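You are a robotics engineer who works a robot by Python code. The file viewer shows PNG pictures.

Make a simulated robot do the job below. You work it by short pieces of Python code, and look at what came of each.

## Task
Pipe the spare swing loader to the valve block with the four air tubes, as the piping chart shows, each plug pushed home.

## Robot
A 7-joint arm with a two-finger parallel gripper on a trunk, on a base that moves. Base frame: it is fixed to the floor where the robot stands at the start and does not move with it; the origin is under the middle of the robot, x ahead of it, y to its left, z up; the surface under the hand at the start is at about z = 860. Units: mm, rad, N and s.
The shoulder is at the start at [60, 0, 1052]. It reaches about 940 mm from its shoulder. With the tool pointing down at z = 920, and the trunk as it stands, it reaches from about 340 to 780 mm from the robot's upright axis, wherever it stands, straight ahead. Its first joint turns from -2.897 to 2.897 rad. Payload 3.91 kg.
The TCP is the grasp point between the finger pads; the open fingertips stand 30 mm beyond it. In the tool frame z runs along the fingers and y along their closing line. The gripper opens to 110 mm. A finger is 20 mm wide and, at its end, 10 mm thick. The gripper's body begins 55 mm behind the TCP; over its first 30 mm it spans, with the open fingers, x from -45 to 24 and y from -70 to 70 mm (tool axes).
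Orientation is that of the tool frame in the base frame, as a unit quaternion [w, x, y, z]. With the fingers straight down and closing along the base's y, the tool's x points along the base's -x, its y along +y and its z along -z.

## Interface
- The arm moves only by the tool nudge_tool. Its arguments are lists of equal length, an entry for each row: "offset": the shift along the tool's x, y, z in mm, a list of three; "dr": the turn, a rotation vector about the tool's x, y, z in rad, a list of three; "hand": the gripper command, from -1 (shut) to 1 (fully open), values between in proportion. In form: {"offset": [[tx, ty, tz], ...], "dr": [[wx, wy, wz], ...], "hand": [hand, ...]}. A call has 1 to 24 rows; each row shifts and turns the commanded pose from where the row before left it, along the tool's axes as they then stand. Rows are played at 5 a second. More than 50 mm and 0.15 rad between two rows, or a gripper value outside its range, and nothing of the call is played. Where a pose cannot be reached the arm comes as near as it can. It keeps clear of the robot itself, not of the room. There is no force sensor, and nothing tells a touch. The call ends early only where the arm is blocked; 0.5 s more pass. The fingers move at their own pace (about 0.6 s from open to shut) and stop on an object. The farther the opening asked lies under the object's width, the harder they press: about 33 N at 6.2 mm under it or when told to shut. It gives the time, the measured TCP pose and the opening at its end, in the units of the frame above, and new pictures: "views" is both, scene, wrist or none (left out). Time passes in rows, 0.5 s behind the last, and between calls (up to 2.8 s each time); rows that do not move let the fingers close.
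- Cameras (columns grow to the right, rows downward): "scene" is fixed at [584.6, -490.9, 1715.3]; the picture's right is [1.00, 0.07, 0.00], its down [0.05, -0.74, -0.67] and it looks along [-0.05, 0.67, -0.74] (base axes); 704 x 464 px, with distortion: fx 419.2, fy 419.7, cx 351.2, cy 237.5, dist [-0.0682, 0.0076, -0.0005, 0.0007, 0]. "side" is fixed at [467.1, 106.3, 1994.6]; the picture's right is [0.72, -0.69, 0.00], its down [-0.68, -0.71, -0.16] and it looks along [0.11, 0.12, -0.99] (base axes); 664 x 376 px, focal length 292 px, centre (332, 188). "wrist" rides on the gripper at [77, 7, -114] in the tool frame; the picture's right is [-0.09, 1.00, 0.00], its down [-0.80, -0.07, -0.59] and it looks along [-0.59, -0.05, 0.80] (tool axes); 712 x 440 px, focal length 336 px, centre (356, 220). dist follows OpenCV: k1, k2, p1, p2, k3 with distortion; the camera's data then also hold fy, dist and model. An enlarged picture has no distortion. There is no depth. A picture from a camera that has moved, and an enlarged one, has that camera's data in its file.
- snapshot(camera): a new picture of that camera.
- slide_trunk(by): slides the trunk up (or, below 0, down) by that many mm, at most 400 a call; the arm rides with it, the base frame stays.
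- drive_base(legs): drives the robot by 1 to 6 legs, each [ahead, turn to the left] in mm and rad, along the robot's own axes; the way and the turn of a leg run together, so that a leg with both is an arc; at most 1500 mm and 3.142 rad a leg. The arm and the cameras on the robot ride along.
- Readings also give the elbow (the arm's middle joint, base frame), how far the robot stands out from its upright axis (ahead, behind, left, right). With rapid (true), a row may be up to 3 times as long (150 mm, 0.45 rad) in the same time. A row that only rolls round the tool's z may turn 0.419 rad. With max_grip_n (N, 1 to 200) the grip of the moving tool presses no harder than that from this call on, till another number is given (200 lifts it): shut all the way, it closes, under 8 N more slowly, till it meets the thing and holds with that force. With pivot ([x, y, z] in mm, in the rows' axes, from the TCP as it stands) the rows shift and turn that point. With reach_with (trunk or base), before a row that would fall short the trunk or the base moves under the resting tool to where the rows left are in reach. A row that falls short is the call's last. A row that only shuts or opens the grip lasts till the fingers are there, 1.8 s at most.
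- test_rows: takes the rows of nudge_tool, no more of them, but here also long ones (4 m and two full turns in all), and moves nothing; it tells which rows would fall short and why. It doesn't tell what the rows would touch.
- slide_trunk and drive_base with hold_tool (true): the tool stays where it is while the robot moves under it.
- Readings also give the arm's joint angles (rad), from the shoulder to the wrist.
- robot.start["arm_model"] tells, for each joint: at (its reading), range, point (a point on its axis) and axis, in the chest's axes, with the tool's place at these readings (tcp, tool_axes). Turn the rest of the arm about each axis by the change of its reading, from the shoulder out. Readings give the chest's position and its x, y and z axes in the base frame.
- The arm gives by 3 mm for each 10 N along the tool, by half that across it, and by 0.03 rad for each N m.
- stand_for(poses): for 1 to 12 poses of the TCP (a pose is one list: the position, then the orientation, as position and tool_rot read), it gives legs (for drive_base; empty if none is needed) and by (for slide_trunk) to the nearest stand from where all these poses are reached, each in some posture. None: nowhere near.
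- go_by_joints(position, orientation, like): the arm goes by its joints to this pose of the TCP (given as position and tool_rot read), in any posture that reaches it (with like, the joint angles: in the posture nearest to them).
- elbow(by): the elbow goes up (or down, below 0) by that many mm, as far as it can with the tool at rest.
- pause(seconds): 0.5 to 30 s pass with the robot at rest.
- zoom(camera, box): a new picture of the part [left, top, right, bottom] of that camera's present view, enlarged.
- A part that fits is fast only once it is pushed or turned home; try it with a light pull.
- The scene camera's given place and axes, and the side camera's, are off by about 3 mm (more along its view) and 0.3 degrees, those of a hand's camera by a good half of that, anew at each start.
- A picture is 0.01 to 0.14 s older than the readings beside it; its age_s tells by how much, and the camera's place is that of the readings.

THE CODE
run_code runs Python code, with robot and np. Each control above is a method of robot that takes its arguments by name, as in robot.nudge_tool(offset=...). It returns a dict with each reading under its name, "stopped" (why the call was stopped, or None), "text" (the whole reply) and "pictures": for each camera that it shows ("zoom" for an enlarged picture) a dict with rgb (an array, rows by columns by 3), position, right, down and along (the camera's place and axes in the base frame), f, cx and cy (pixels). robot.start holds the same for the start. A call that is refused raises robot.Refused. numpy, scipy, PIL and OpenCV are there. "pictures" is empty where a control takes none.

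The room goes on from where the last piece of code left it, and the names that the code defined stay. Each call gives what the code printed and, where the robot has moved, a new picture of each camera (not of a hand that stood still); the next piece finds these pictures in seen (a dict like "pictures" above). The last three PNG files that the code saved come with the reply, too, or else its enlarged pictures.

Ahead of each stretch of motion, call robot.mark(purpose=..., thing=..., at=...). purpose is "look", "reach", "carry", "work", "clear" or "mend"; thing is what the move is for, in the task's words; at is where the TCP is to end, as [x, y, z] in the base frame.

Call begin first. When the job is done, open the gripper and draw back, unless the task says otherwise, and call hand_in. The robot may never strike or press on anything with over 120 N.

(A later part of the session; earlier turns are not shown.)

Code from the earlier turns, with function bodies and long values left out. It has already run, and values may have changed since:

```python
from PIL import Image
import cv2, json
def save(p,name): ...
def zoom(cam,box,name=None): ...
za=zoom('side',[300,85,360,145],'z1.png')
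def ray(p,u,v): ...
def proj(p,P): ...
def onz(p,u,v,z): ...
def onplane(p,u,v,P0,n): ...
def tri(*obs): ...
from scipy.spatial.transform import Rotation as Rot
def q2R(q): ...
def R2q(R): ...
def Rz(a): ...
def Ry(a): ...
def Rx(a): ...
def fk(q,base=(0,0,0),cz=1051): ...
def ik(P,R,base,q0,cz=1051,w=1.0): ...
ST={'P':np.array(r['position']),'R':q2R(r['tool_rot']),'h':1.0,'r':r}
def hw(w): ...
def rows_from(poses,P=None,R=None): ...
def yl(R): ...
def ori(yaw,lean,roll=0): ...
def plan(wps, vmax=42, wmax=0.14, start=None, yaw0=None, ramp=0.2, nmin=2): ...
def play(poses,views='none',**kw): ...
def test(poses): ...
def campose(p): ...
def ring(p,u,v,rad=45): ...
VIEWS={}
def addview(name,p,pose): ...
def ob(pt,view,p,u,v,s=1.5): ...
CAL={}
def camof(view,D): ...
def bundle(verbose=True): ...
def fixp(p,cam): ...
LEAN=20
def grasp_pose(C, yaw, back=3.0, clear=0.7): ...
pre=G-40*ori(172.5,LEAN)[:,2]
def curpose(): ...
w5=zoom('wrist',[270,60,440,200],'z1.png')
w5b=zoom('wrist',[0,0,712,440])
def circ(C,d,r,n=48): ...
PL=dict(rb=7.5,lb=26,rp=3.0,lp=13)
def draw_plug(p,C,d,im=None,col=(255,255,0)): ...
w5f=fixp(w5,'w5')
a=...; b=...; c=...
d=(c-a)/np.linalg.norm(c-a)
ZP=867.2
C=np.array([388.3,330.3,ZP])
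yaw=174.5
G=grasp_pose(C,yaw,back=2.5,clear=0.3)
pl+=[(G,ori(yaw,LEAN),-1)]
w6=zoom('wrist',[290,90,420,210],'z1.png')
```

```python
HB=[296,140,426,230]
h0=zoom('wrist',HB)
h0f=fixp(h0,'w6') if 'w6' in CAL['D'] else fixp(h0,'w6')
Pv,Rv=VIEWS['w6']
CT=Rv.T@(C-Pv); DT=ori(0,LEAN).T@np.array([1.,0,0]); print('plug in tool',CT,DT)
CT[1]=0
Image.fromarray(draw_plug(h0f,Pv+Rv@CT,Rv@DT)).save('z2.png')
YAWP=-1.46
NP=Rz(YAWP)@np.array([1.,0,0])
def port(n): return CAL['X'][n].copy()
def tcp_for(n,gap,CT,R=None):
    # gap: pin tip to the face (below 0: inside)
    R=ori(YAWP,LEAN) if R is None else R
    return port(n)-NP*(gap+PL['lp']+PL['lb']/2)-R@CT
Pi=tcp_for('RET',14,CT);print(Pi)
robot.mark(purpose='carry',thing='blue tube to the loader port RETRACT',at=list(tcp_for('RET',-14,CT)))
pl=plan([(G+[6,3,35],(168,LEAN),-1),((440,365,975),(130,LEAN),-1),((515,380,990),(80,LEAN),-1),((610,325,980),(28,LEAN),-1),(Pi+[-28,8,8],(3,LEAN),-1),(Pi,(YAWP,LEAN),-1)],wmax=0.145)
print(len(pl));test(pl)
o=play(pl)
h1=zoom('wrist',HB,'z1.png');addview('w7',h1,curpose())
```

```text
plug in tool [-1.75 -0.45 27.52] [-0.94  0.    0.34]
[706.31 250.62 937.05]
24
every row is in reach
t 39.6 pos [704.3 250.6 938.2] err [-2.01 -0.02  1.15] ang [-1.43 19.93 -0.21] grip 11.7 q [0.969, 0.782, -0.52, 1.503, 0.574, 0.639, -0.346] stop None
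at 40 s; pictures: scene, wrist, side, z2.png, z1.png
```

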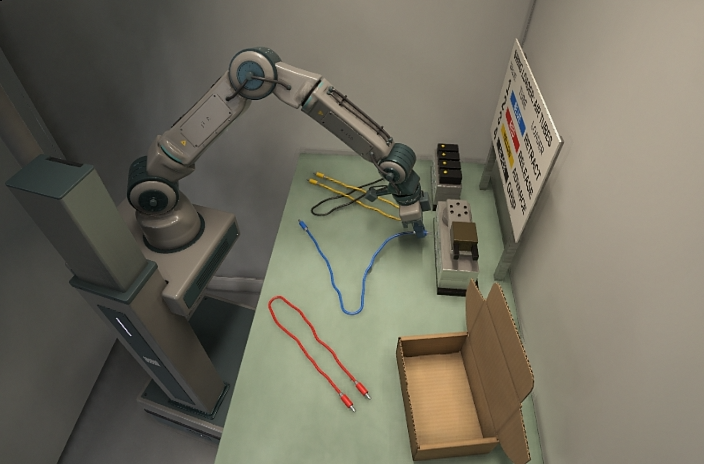

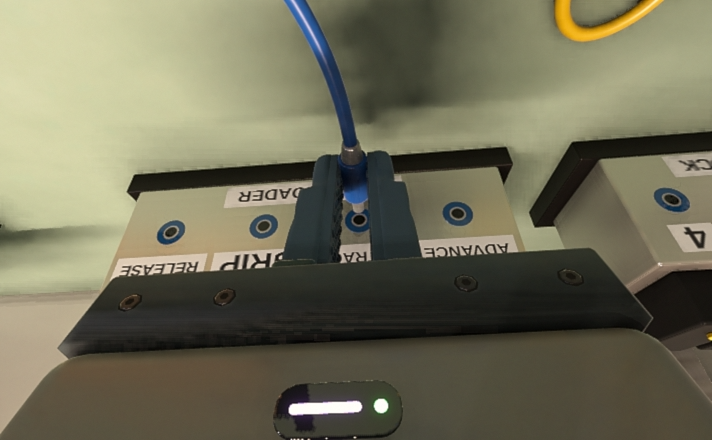

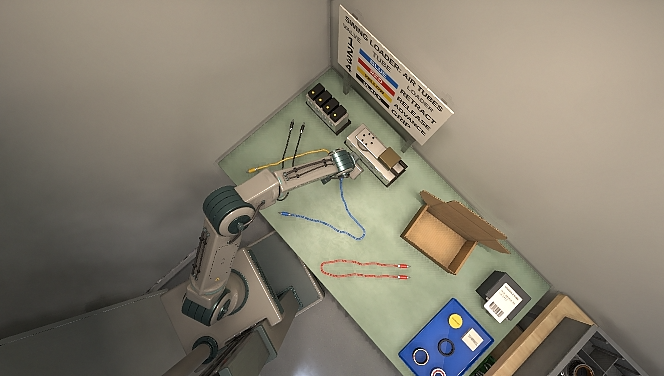

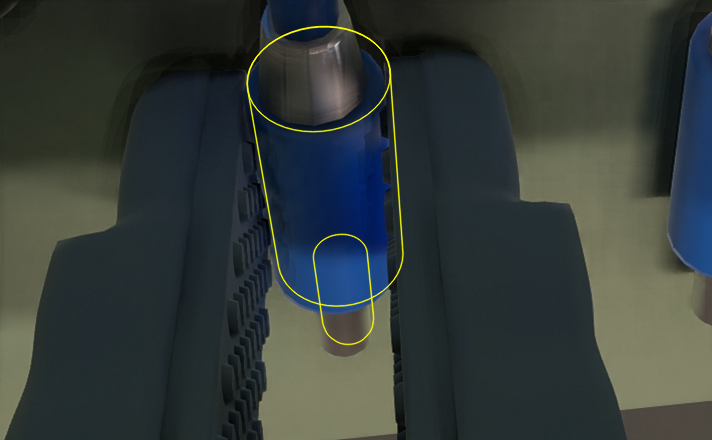

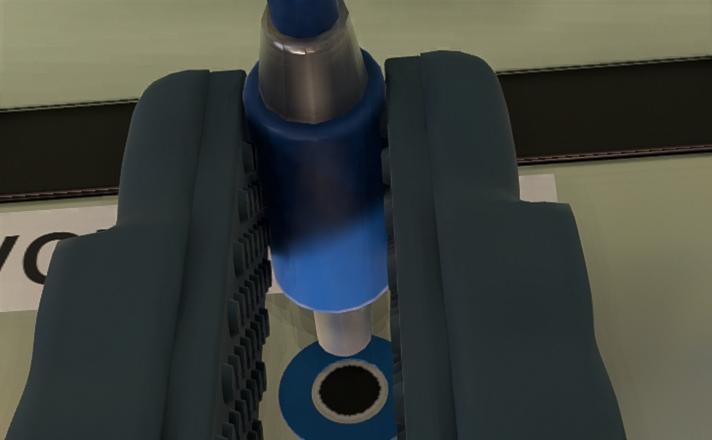

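```python
w7a=zoom('wrist',[140,170,300,270]);w7b=zoom('wrist',[420,170,540,250]);w7c=zoom('wrist',[620,160,712,240])
def autoring(name,view,p,s=1.0):
    pf=fixp(p,view);uv=proj(pf,CAL['X'][name])[0]
    rad=14*p['f']/np.linalg.norm(CAL['X'][name]-pf['position'])*1.25
    c=ring(p,*uv,rad);print(name,'pred',uv,'found',c);ob(name,view,p,*c,s)
autoring('REL','w7',w7a);autoring('GRIP','w7',w7a);autoring('ADV','w7',w7b);autoring('V4','w7',w7c)
ob('RET','w7',h1,350.5,390,1.5)
w7=seen['wrist']
bundle()
s7=zoom('scene',[395,205,460,265],'z1.png')
y7=zoom('side',[335,145,385,195],'z2.png')
```

```text
REL pred [151.43 284.09] found (139.5, 275.5)
GRIP pred [559.07 257.53] found (548.0, 249.2)
ADV pred [245.02 252.45] found (233.4, 242.7)
V4 pred [493.28 232.25] found (490.4, 221.7)
mount [-1.66  0.28  0.27] [-0.07  0.03 -0.21]
scene [ 3.48  0.47 -3.4 ] [-0.08  0.16  0.04]
side [-0.61  2.24  0.66] [ 0.08 -0.04 -0.01]
ADV [758.75 305.19 912.16] [0.75 0.75 1.48]
GRIP [755.97 193.11 912.15] [0.64 0.71 1.48]
Lb [855.28  94.97 862.63] [1.23 1.09 1.64]
Lc [754.41  97.02 862.62] [0.74 0.78 1.61]
Lt [754.87 106.97 949.9 ] [0.91 1.17 1.56]
REL [754.6  137.04 912.16] [0.64 0.74 1.48]
RET [757.35 249.17 912.14] [0.68 0.72 1.48]
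V1 [763.94 540.9  912.61] [1.05 1.09 1.59]
V2 [762.96 500.87 912.6 ] [0.97 0.98 1.59]
V3 [761.97 460.83 912.6 ] [0.91 0.91 1.59]
V4 [760.99 420.8  912.6 ] [0.89 0.9  1.59]
Vc [761.11 386.78 862.68] [0.93 0.99 1.63]
Vd [765.67 576.84 862.53] [1.26 1.49 1.64]
Vt [761.92 396.25 950.22] [1.08 1.27 1.71]
b1 [365.2  331.66 868.83] [0.87 0.74 1.76]
kA [679.23 557.56 868.61] [0.97 1.33 1.72]
kB [701.13 516.6  868.38] [0.94 1.23 1.71]
led0 [784.38 540.69 980.1 ] [1.07 1.16 1.67]
led1 [783.53 501.02 979.64] [1.05 1.33 1.94]
led2 [782.26 460.47 980.46] [1.   1.26 1.91]
led3 [781.68 420.91 979.48] [0.96 1.2  1.88]
r1 [ 600.68 -170.14  868.39] [1.   0.94 1.7 ]
r2 [ 571.7 -197.6  868.5] [1.02 0.93 1.82]
y1 [400.06 525.73 868.13] [0.91 1.33 1.79]
y2 [383.09 493.63 867.82] [0.96 1.26 1.81]
res ('Lb', 'w4') [ 0.99 -6.4 ]
at 40 s; pictures: z1.png, z2.png
```

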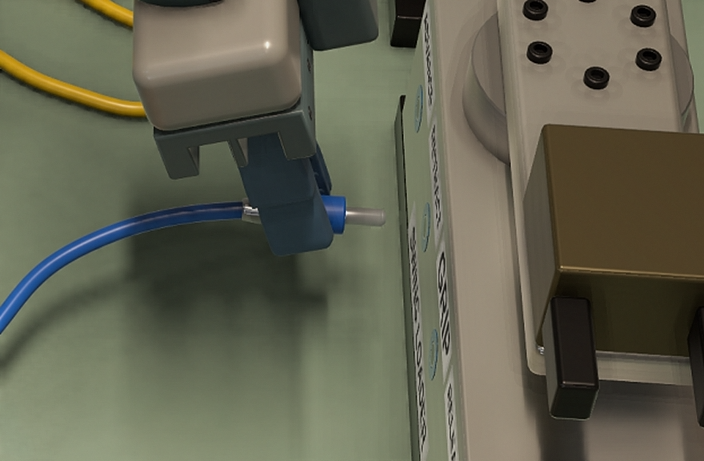

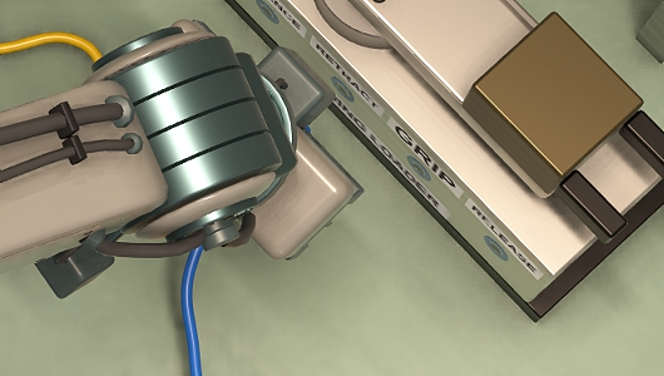

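```python
for n,uv in [('ADV',(419,109)),('RET',(427,227)),('GRIP',(434,355))]: ob(n,'scene',s7,*uv,1.5)
for n,uv in [('RET',(342,91)),('GRIP',(419,169)),('REL',(496,247))]: ob(n,'side',y7,*uv,1.5)
bundle(False)
def fitplug(view,hp,tip,front,rear,sp=None,stip=None,sfront=None):
    hf=fixp(hp,view)
    out={}
    if sp is not None:
        sf_=fixp(sp,'scene')
        out['tip']=tri((hf,*tip),(sf_,*stip)); out['front']=tri((hf,*front),(sf_,*sfront))
    return out
h1f=fixp(h1,'w7');s7f=fixp(s7,'scene')
print('port',CAL['X']['RET'],tri((h1f,350.5,390),(s7f,427,227)))
T,e=tri((h1f,344,337),(s7f,385,218));print('tip',T,e)
F,e=tri((h1f,332,268),(s7f,345,215));print('front',F,e)
Bk,e=tri((h1f,314,88),(s7f,264,211));print('back',Bk,e)
def viewpose(v):
    P,R=VIEWS[v];d=CAL['D'].get(v,np.zeros(6));return P+d[:3],Rot.from_rotvec(d[3:]).as_matrix()@R
Pv,Rv=viewpose('w7');print('tcp',Pv,ST['P'])
print('in tool',Rv.T@(T-Pv),Rv.T@(F-Pv))
print('port-tip in port axes',Rz(-YAWP)@(CAL['X']['RET']-T))
# by the finger plane (tool y = 0) alone
for uv in [(344,337),(332,268),(314,88)]:
    X=onplane(h1f,*uv,Pv+Rv@[0,0,27.5],Rv@np.array([0.342,0,0.94]));print(Rv.T@(X-Pv),X)
Image.fromarray(draw_plug(h1f,T-27*NP,NP)).save('z1.png')
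Image.fromarray(draw_plug(s7f,T-27*NP,NP)).save('z2.png')
```

```text
port [757.4  249.16 912.11] (array([757.74, 249.55, 911.71]), [0.22, 0.22])
tip [743.3  250.15 914.39] [0.32, 0.32]
front [729.89 250.12 915.08] [0.23, 0.23]
back [703.17 250.9  914.91] [0.31, 0.31]
tcp [705.78 250.95 938.1 ] [706.31 250.62 937.05]
in tool [-27.17   0.14  35.11] [-14.81  -0.21  29.88]
port-tip in port axes [14.11 -0.63 -2.28]
[-28.84  -0.18  37.99] [745.85 249.76 912.25]
[-16.96  -0.53  33.67] [733.2  249.71 912.25]
[ 8.36 -0.07 24.46] [706.27 250.8  912.26]
at 40 s; pictures: z1.png, z2.png
```

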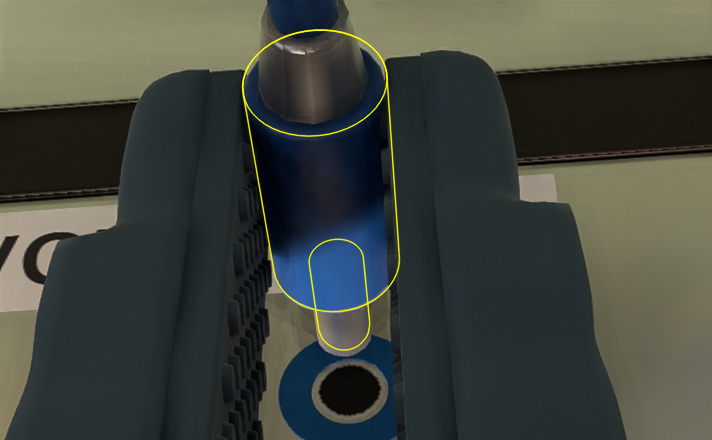

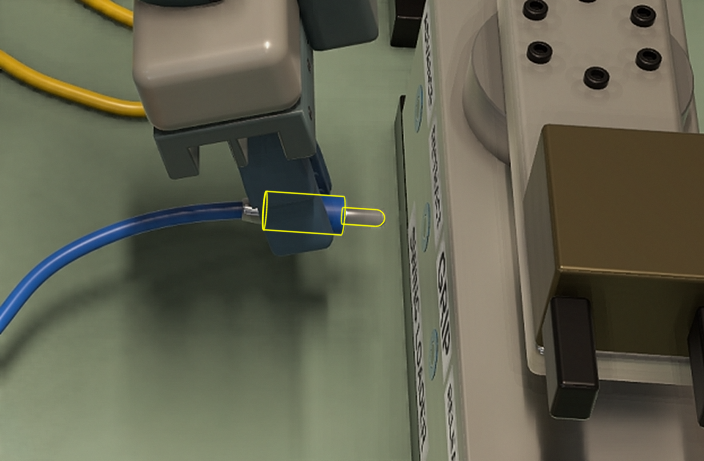

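```python
def pa(v): return Rz(YAWP)@np.array(v,float)
OP=(YAWP,LEAN)
o=play(plan([(ST['P']+pa([12,-0.4,-2.6]),OP,-1)],vmax=8))
h2=zoom('wrist',HB,'z1.png');addview('w8',h2,curpose())
s8=zoom('scene',[395,205,460,265],'z2.png')
```

```text
t 41.1 pos [719.4 250.  934.7] err [1.1  0.09 0.25] ang [-1.3  20.04 -0.12] grip 11.7 q [0.983, 0.817, -0.517, 1.447, 0.574, 0.661, -0.337] stop None
at 41 s; pictures: scene, wrist, side, z1.png, z2.png
```

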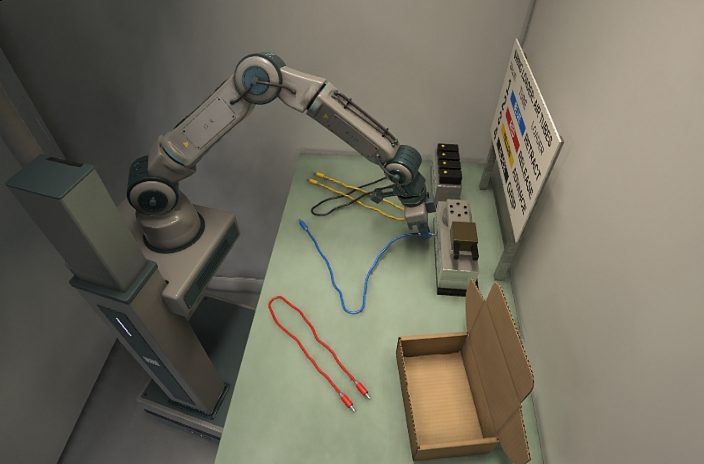

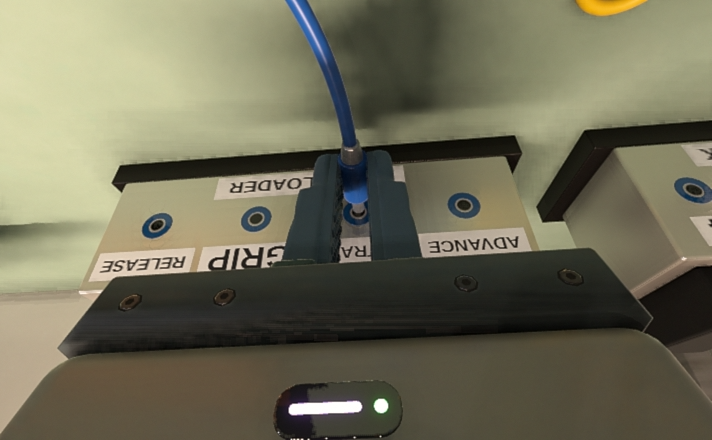

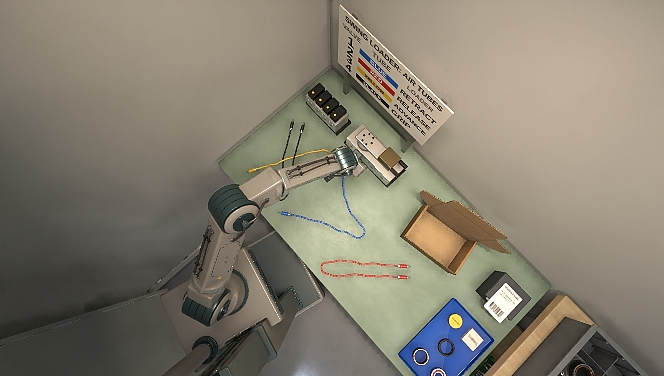

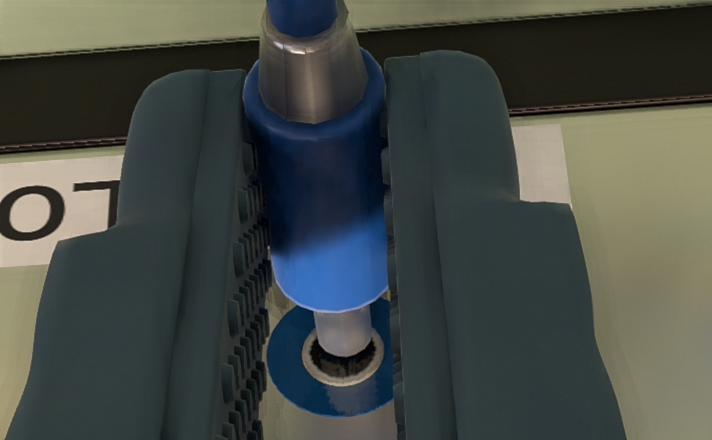

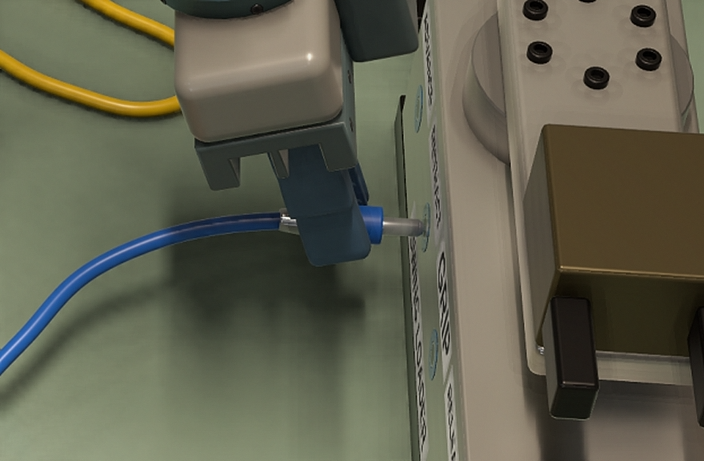

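```python
robot.mark(purpose='work',thing='push the blue plug home in RETRACT',at=list(ST['P']+pa([18,-0.3,0.5])))
Pa=ST['P']+pa([0,-0.3,0.5])
pl=[(Pa+pa([s,0,0]),ori(*OP),-1) for s in (1,4,8,12,15,17,18.5)]
o=play(pl)
h3=zoom('wrist',HB,'z1.png')
s9=zoom('scene',[395,205,460,265],'z2.png')
```

```text
t 43.1 pos [732.5 250.2 935.7] err [-4.29  1.06  0.75] ang [-1.32 19.23 -0.24] grip 11.7 q [0.998, 0.86, -0.524, 1.358, 0.564, 0.719, -0.309] stop None
at 43 s; pictures: scene, wrist, side, z1.png, z2.png
```

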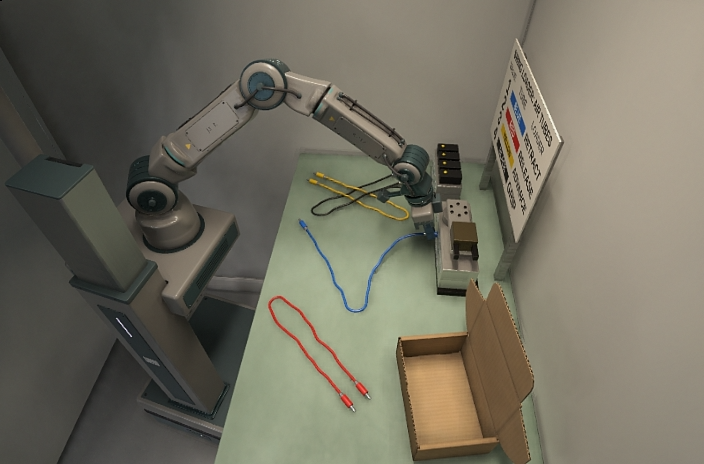

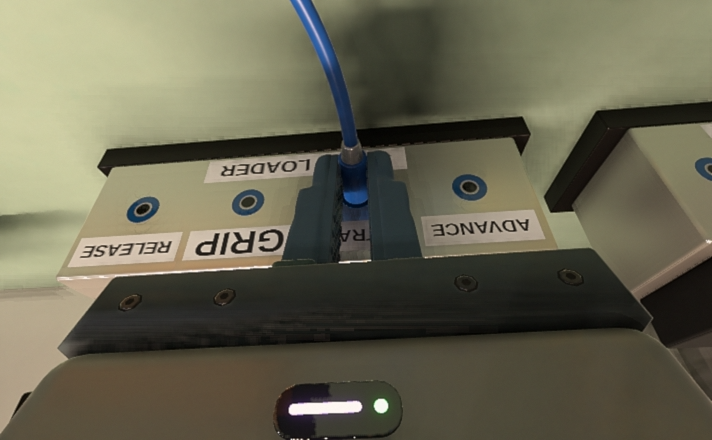

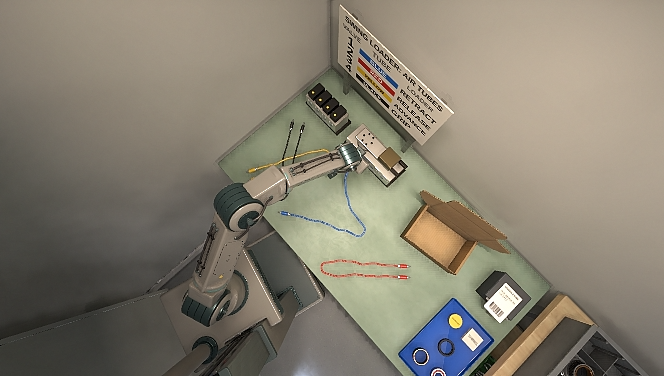

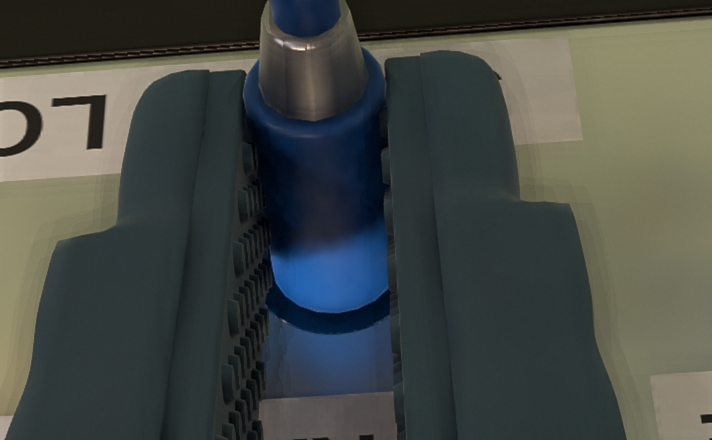

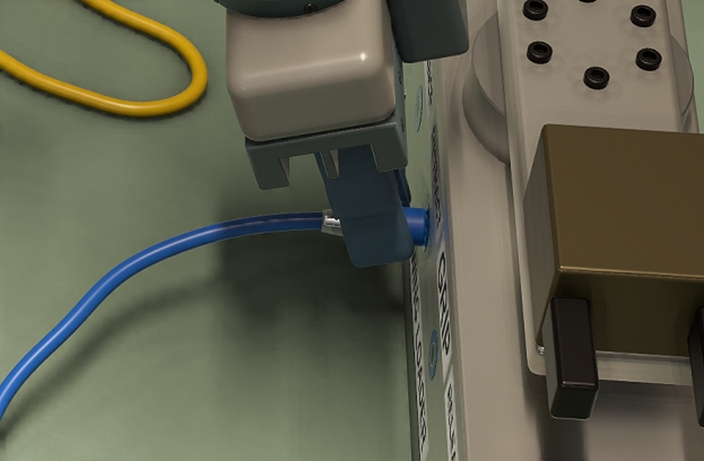

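```python
robot.mark(purpose='work',thing='light pull on the blue plug in RETRACT',at=list(Pa+pa([13.5,0,0])))
o=play([(Pa+pa([s,0,0]),ori(*OP),-1) for s in (15.5,13.5)])
h4=zoom('wrist',HB,'z1.png')
s10=zoom('scene',[395,205,460,265],'z2.png')
```

```text
t 43.8 pos [732.2 250.2 935.2] err [0.41 0.93 0.25] ang [-1.43 19.93 -0.21] grip 11.7 q [0.995, 0.85, -0.52, 1.379, 0.569, 0.693, -0.318] stop None
at 44 s; pictures: scene, wrist, side, z1.png, z2.png
```

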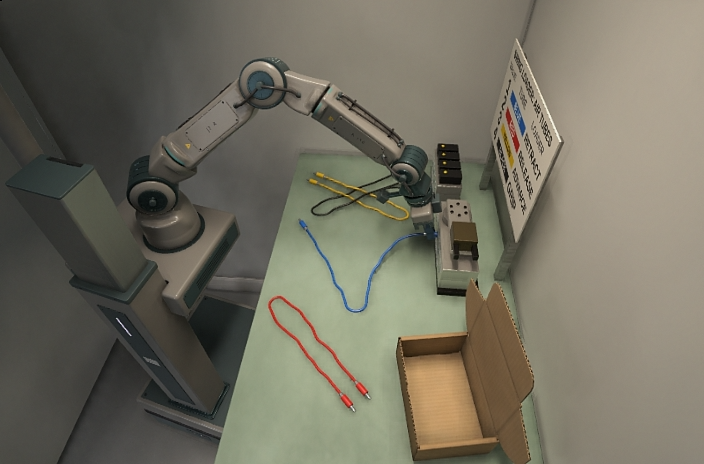

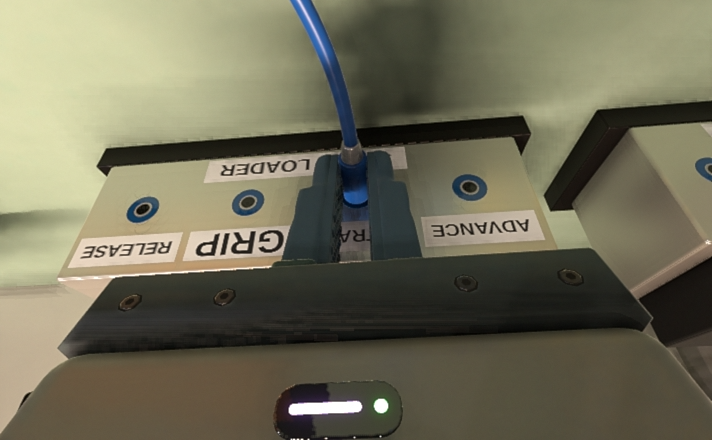

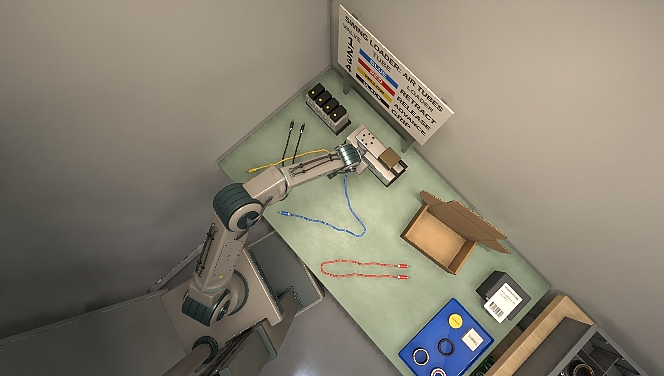

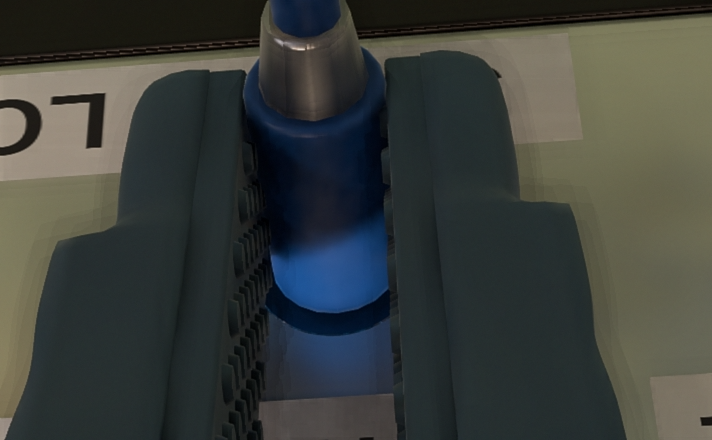

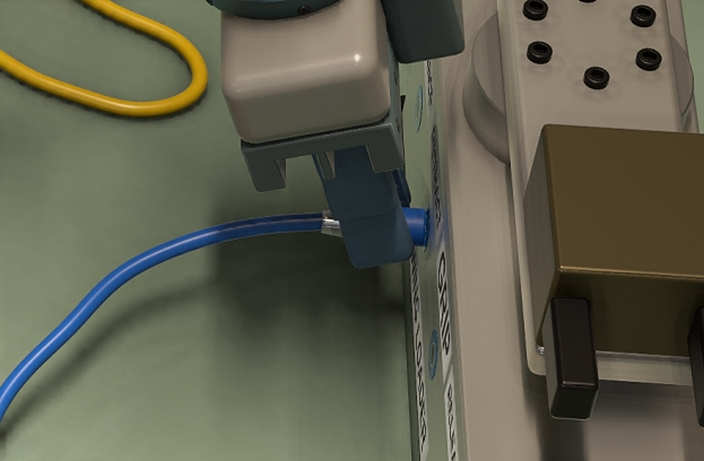

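```python
o=play([(Pa+pa([11.7,0,0]),ori(*OP),-1)])
h5=zoom('wrist',HB,'z1.png')
s11=zoom('scene',[395,205,460,265],'z2.png')
```

```text
t 44.3 pos [732.1 249.4 935.9] err [2.11 0.09 0.95] ang [-1.43 20.17 -0.21] grip 11.7 q [0.993, 0.846, -0.518, 1.386, 0.571, 0.686, -0.319] stop None
at 44 s; pictures: scene, wrist, side, z1.png, z2.png
```

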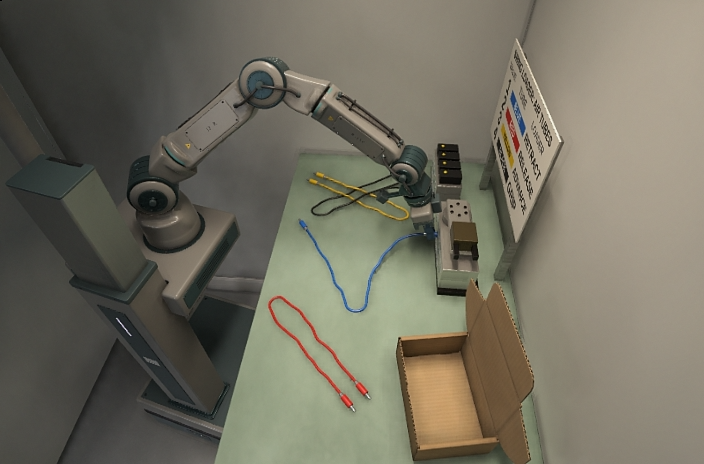

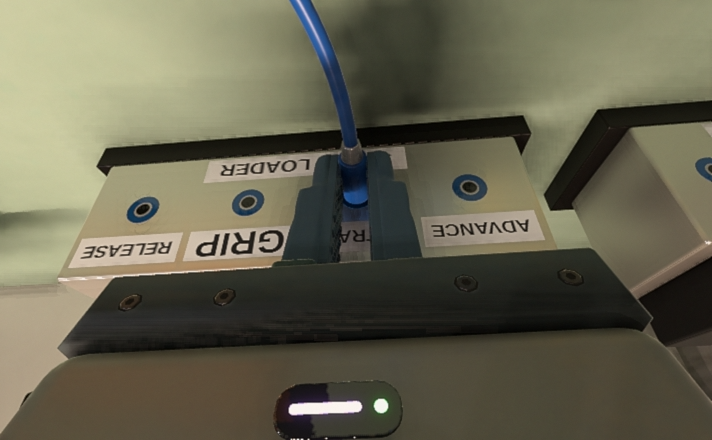

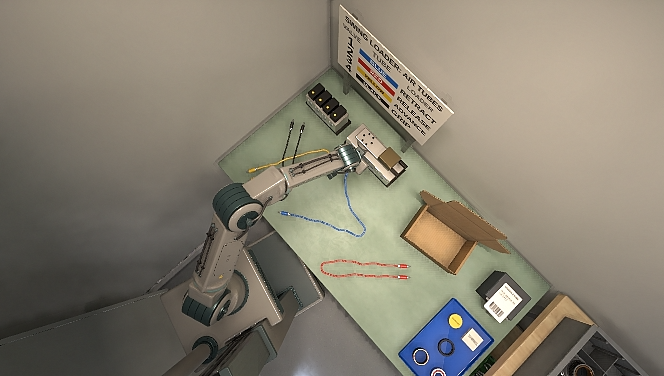

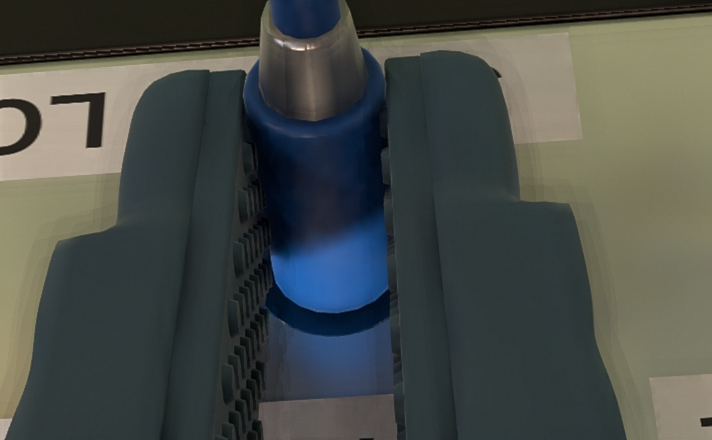

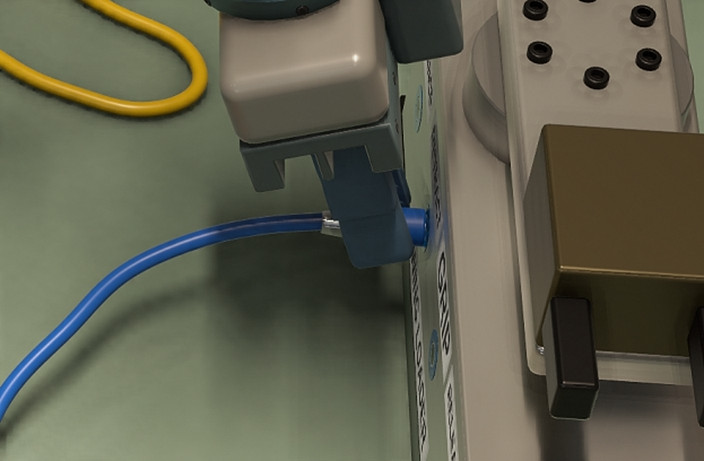

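```python
zaf=fixp(za,'side')
def plug_from(p,tip,rear,z=867.5):
    a=onz(p,*tip,z);b=onz(p,*rear,z);d=(a-b);L=np.linalg.norm(d);d/=L
    return (a+b)/2-7*d,np.degrees(np.arctan2(d[1],d[0])),L
CB,yB,L=plug_from(zaf,(170,233),(153,288));print(CB,yB,L)
CA,yA,L=plug_from(zaf,(103,213),(89,268));print(CA,yA,L)
ZT=861.0
def release(Pn,w=28,up=42):
    R=ori(*OP)
    return [(Pn,R,hw(w)),(Pn,R,hw(w)),(Pn-15*R[:,2],R,hw(w)),(Pn-up*R[:,2],R,hw(w))]
robot.mark(purpose='clear',thing='blue plug in RETRACT',at=list(Pa+pa([13.5,0,0])-42*ori(*OP)[:,2]))
o=play(release(Pa+pa([13.5,0,0])))
G=grasp_pose(CB,yB,back=2.5,clear=0.3)
robot.mark(purpose='reach',thing='black tube, first plug',at=list(G))
pre=G-40*ori(yB,LEAN)[:,2]
o=play(plan([((680,370,985),(12,LEAN),hw(32)),(pre,(yB,LEAN),hw(32))]))
GB=[270,60,440,200]
g=zoom('wrist',GB);addview('w9',g,curpose());gf=fixp(g,'w9')
Image.fromarray(draw_plug(gf,CB,Rz(yB)@[1,0,0])).save('z1.png')
```

```text
[681.81 506.09 867.5 ] 30.567025467254386 38.807651592623024
[660.74 545.18 867.5 ] 33.7115365496186 38.42941261576544
t 45.5 pos [718.2 251.4 973.8] err [ 0.77  1.77 -0.61] ang [-1.26 20.28  0.11] grip 28.4 q [0.969, 0.763, -0.541, 1.428, 0.543, 0.726, -0.307] stop None
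t 47.5 pos [661.1 494.4 929.6] err [ 0.3   0.72 -0.9 ] ang [30.62 19.84  0.06] grip 32.1 q [0.724, 0.782, -0.347, 1.464, 0.499, 0.632, -0.496] stop None
at 47 s; pictures: scene, wrist, side, z1.png
```

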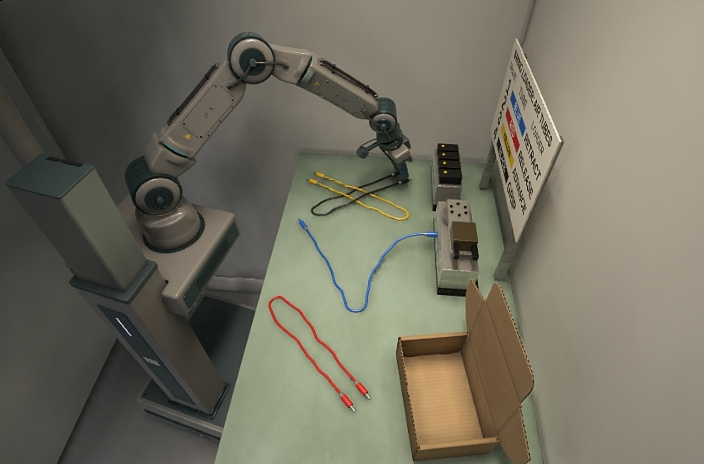

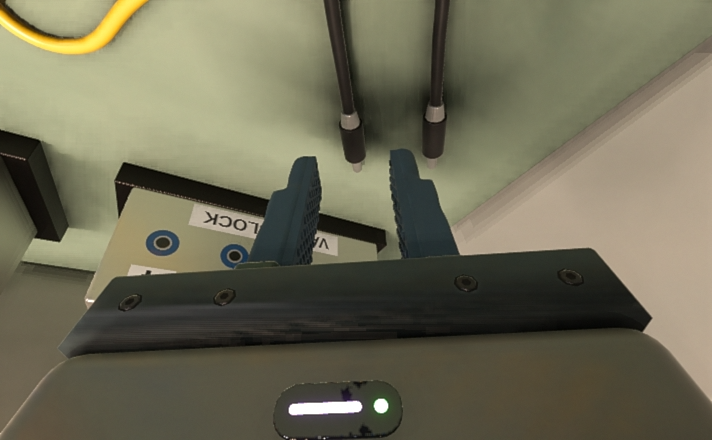

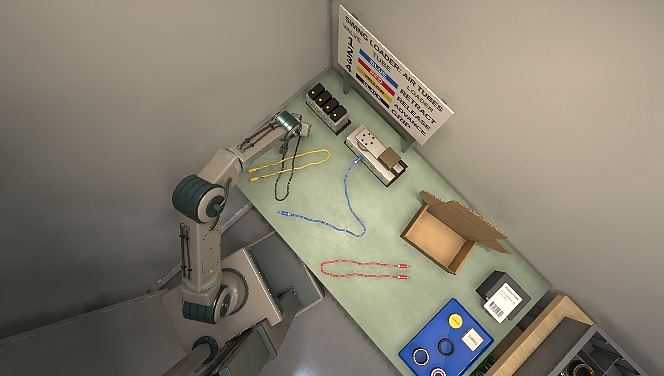

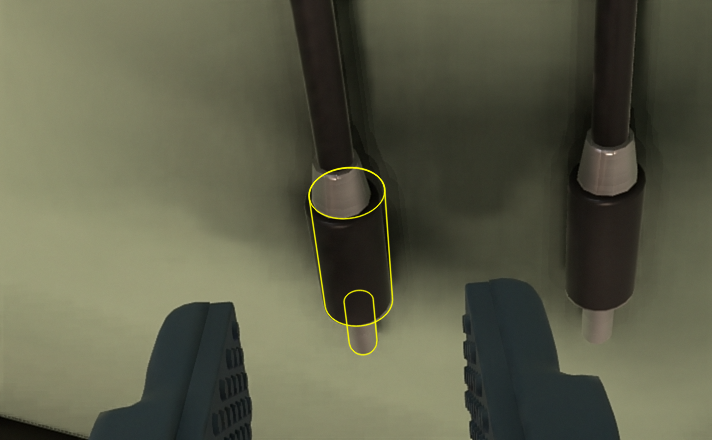

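```python
PL.update(lp=12.8)
w9b=zoom('wrist',[120,190,260,280]);autoring('V4','w9',w9b);ob('kB','w9',g,362,342,2);ob('kA','w9',g,597,331,2)
bundle(False)
HOME=np.array([-25.2,0.05,22.85])
def home(n): return port(n)+HOME
C=CB+Rz(yB)@[0.3,-0.4,0]
G=grasp_pose(C,yB,back=2.5,clear=-0.1);print(G)
pl=plan([(G,(yB,LEAN),hw(32))],vmax=16)+[(G,ori(yB,LEAN),-1)]
o=play(pl)
hg=zoom('wrist',HB,'z3.png')
if 10.5<o['grip_width']<13:
    robot.mark(purpose='carry',thing='black tube to the loader port GRIP',at=list(home('GRIP')))
    Pi=home('GRIP')-pa([12.3+7,0,0])
    pl=plan([(G+[-4,-4,40],(28,LEAN),-1),((675,380,985),(12,LEAN),-1),((680,235,985),(0,LEAN),-1),(Pi+[-16,2,10],OP,-1),(Pi,OP,-1)])
    o=play(pl)
    h=zoom('wrist',HB,'z1.png');addview('w10',h,curpose())
    def sbox(n):
        u,v=proj(fixp(seen['scene'],'scene'),port(n))[0];return [u-45,v-25,u+25,v+25]
    s=zoom('scene',sbox('GRIP'),'z2.png')
```

```text
V4 pred [217.48 257.14] found (221.9, 259.8)
[673.04 500.44 892.51]
t 49.5 pos [673.  502.2 892.4] err [-0.04  1.76 -0.11] ang [30.59 20.03 -0.11] grip 11.1 q [0.745, 0.866, -0.318, 1.417, 0.518, 0.586, -0.504] stop None
t 52.3 pos [711.8 196.  934.8] err [0.19 2.42 0.08] ang [-1.15 20.15  0.09] grip 11.1 q [1.094, 0.794, -0.483, 1.477, 0.602, 0.649, -0.464] stop None
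at 53 s; pictures: scene, wrist, side, z3.png, z1.png, z2.png
```

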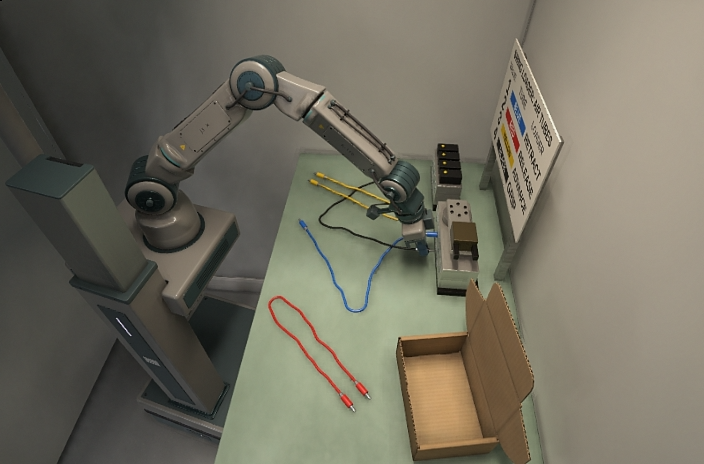

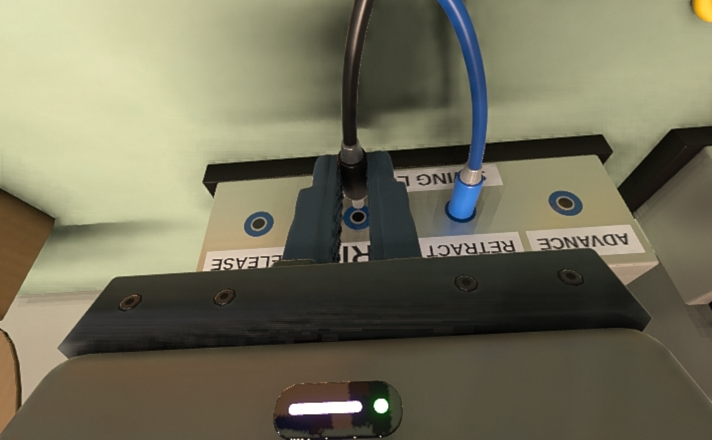

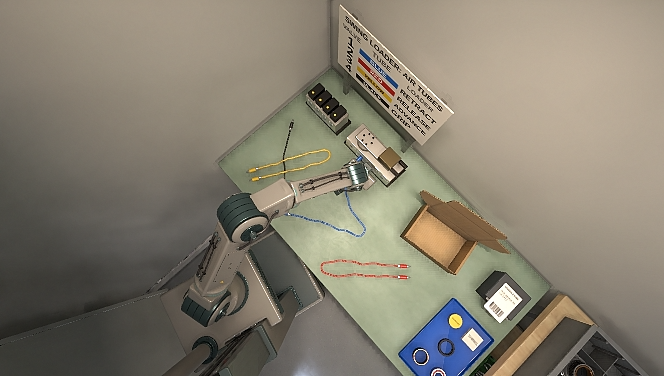

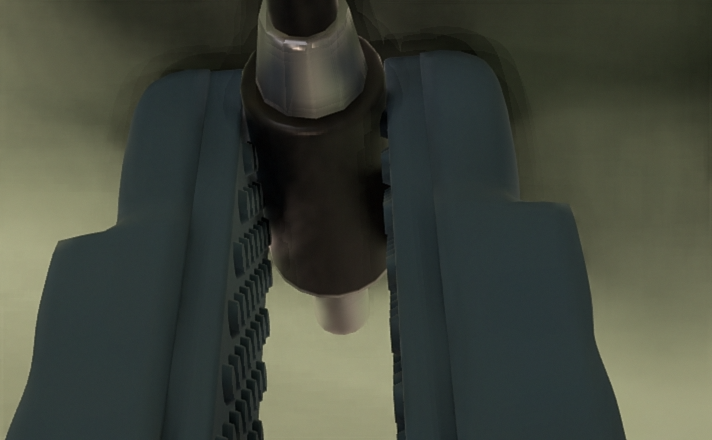

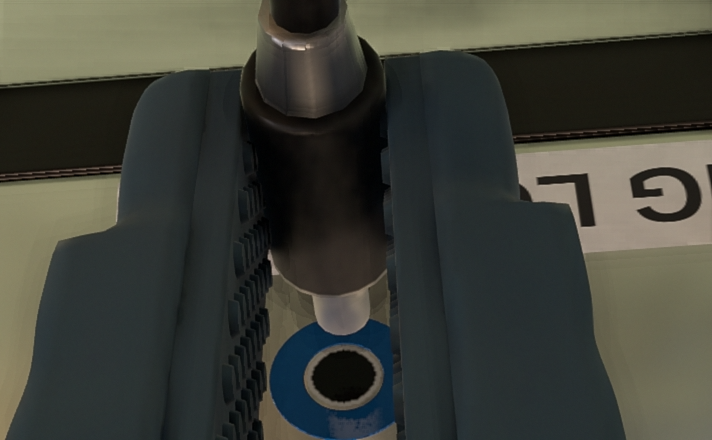

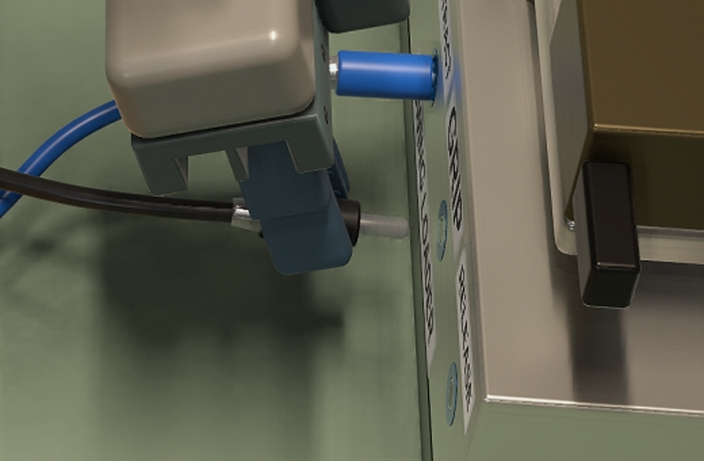

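```python
wA=zoom('wrist',[220,170,340,250]);wB=zoom('wrist',[510,160,630,240])
autoring('REL','w10',wA);autoring('ADV','w10',wB);ob('GRIP','w10',h,344,376.5,1.5)
ob('GRIP','scene',s,442,231,1.5);ob('REL','scene',s,451,394,1.5)
bundle(False)
def align(view,h,s,hport,sport,htip,stip,hback,sback,hfront=None,sfront=None):
    hf=fixp(h,view);sf_=fixp(s,'scene')
    Pp,e0=tri((hf,*hport),(sf_,*sport));T,e1=tri((hf,*htip),(sf_,*stip));B,e2=tri((hf,*hback),(sf_,*sback))
    d=Rz(-YAWP)@(T-B);print('port',Pp,e0,'tip',T,e1,'back',B,e2,'len',np.linalg.norm(d))
    print('yaw err',np.degrees(np.arctan2(d[1],d[0])),'pitch (nose up +)',np.degrees(np.arctan2(d[2],d[0])))
    if hfront:
        F,e=tri((hf,*hfront),(sf_,*sfront));print('front',F,e,Rz(-YAWP)@(T-F))
    dl=Rz(-YAWP)@(Pp-T);print('port-tip',dl)
    Pv,Rv=viewpose(view);print('tip in tool',Rv.T@(T-Pv),'view-cmd',Pv-ST['P'])
    dd=(T-B)/np.linalg.norm(T-B);Cc=T-(PL['lp']+13)*dd
    Image.fromarray(draw_plug(hf,Cc,dd)).save('z1.png');Image.fromarray(draw_plug(sf_,Cc,dd)).save('z2.png')
    return dl,T,dd
# back point: the collar's rear end
dl,T,dd=align('w10',h,s,(344,376.5),(442,231),(342,315),(408,228),(305,15),(233,212),(330,252),(359,223))
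```

```text
REL pred [238.99 299.22] found (239.2, 298.4)
ADV pred [334.31 240.65] found (331.5, 239.0)
port [756.05 193.05 911.54] [0.0, 0.0] tip [746.88 194.09 910.16] [0.54, 0.54] back [699.56 194.95 912.82] [0.07, 0.07] len 47.402600149887654
yaw err 0.42028091553141445 pitch (nose up +) -3.216457128016882
front [733.53 193.91 911.69] [0.34, 0.34] [13.34  0.52 -1.54]
port-tip [ 9.2  -0.81  1.38]
tip in tool [-24.4    0.09  35.55] view-cmd [0.12 1.01 0.41]
at 55 s; pictures: z1.png, z2.png
```

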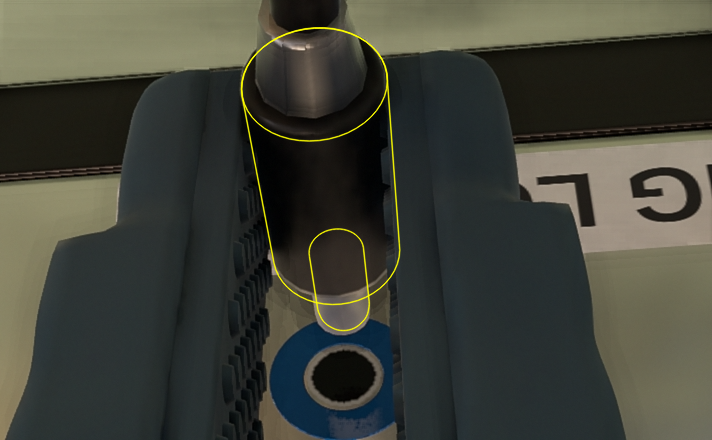

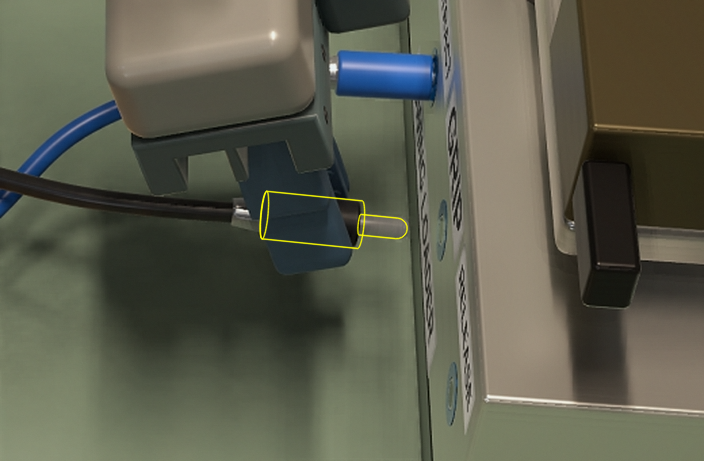

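```python
INS={}
def insert(name,thing,dl,tip_tool,dlean=0,dyaw=0,over=4.6,pull=2.2):
    Ro=ST['R'];a=yl(Ro);Rn=ori(a[0]+dyaw,a[1]+dlean)
    tip_tool=np.array(tip_tool,float)
    P0_=ST['P']+pa(dl)-(Rn-Ro)@tip_tool      # tip at the mouth of the port
    Ph=P0_+pa([11.6,0,0]);INS.update(Ph=Ph,R=Rn,name=name,thing=thing)
    robot.mark(purpose='work',thing='push the %s plug home in %s'%(thing,name),at=[float(x) for x in Ph])
    g0=min(dl[0]*0.65,5.5)
    pl=[(P0_+pa([x,0,0]),Rn,-1) for x in (-g0,-g0/2,-0.5,2,5.5,9.5,13,11.6+over)]
    o=play(pl)
    a=zoom('wrist',HB);b=zoom('scene',sbox(name))
    if not o['stopped'] and np.linalg.norm(ST['Pm']-Ph)<4:
        robot.mark(purpose='work',thing='light pull on the %s plug in %s'%(thing,name),at=[float(x) for x in Ph])
        o=play([(Ph+pa([x,0,0]),Rn,-1) for x in (0.5,-pull)])
    else: print('NOT HOME, no pull')
    c=zoom('wrist',HB);d=zoom('scene',sbox(name))
    Image.fromarray(np.hstack([a['rgb'][:,170:520],c['rgb'][:,170:520]]).astype(np.uint8)).save('z1.png')
    Image.fromarray(np.hstack([b['rgb'][:,200:550],d['rgb'][:,200:550]]).astype(np.uint8)).save('z2.png')
insert('GRIP','black',[9.2,-0.7,1.5],[-24.4,0,35.55],dlean=3)
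```

```text
t 57.4 pos [731.8 193.  934.5] err [-3.92  0.74  0.15] ang [-1.15 22.15  0.11] grip 11.1 q [1.112, 0.831, -0.473, 1.412, 0.613, 0.639, -0.459] stop None
t 58.3 pos [732.  193.3 933.8] err [ 3.08  0.86 -0.55] ang [-0.92 23.18  0.07] grip 11.1 q [1.114, 0.817, -0.463, 1.438, 0.621, 0.606, -0.478] stop None
at 58 s; pictures: scene, wrist, side, z1.png, z2.png
```

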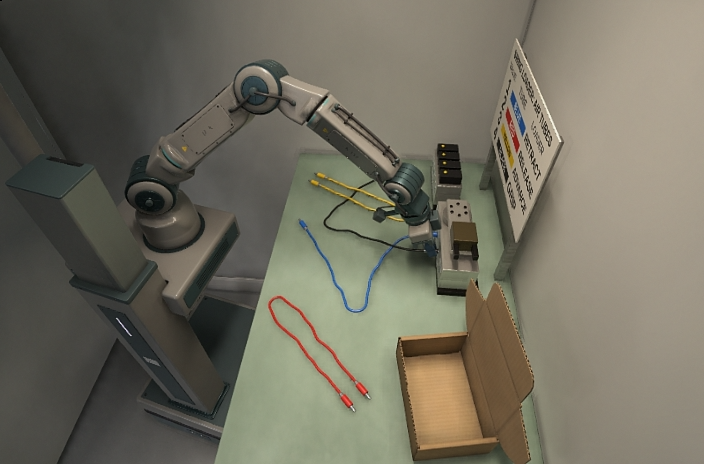

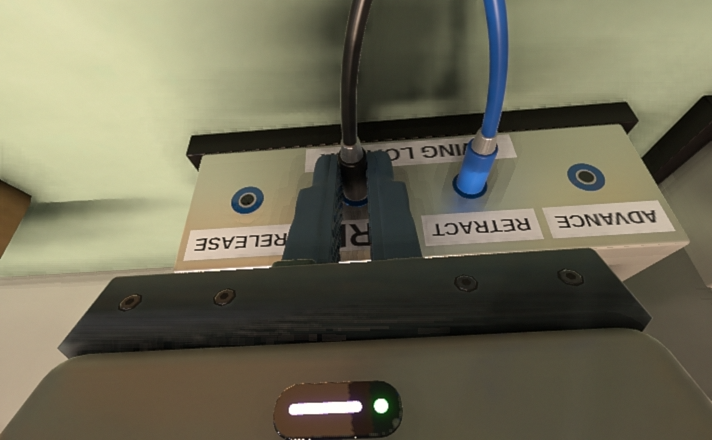

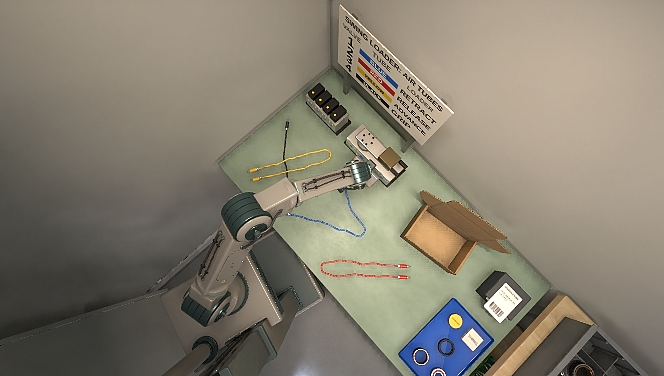

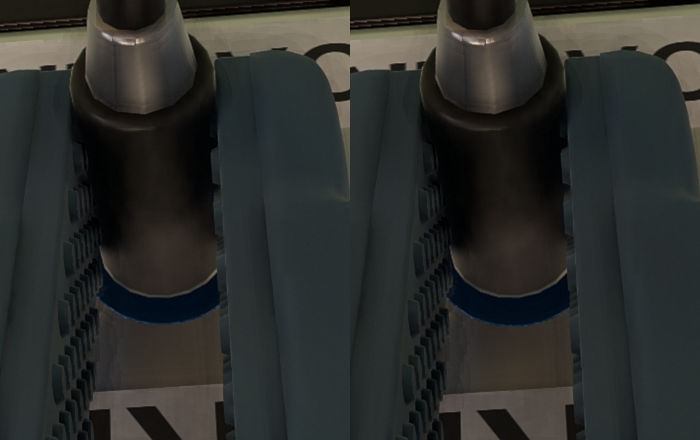

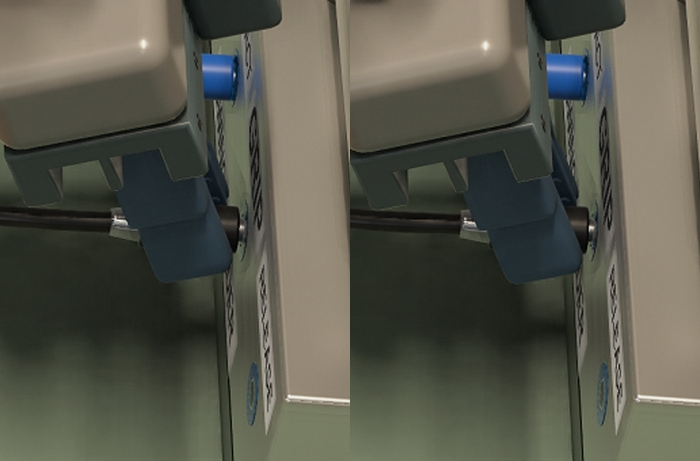

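```python
sF=fixp(seen['scene'],'scene')
def closeup(n,cam='scene',half=9):
    p=fixp(robot.start['pictures'][cam],cam);u,v=proj(p,port(n))[0]
    z=zoom(cam,[u-half*1.5,v-half,u+half*1.5,v+half]);zf=fixp(z,cam)
    im=np.ascontiguousarray(z['rgb'].astype(np.uint8));im2=im.copy()
    for r_,g_ in ((9,0),(6.5,0)):
        uv=((proj(zf,circ(port(n)-g_*NP,NP,r_))-0.5)*16).astype(np.int32);cv2.polylines(im2,[uv],True,(255,255,0),1,cv2.LINE_AA,4)
    return im,im2,z
a,a2,_=closeup('RET');b,b2,_=closeup('GRIP');c,c2,_=closeup('REL')
Image.fromarray(np.hstack([a[:,200:500],b[:,200:500],c[:,200:500]])).save('z1.png')
Image.fromarray(np.hstack([a2[:,200:500],b2[:,200:500],c2[:,200:500]])).save('z2.png')
_=zoom('wrist',[420,120,540,210],'z3.png')
```

```text
at 58 s; pictures: z1.png, z2.png, z3.png
```

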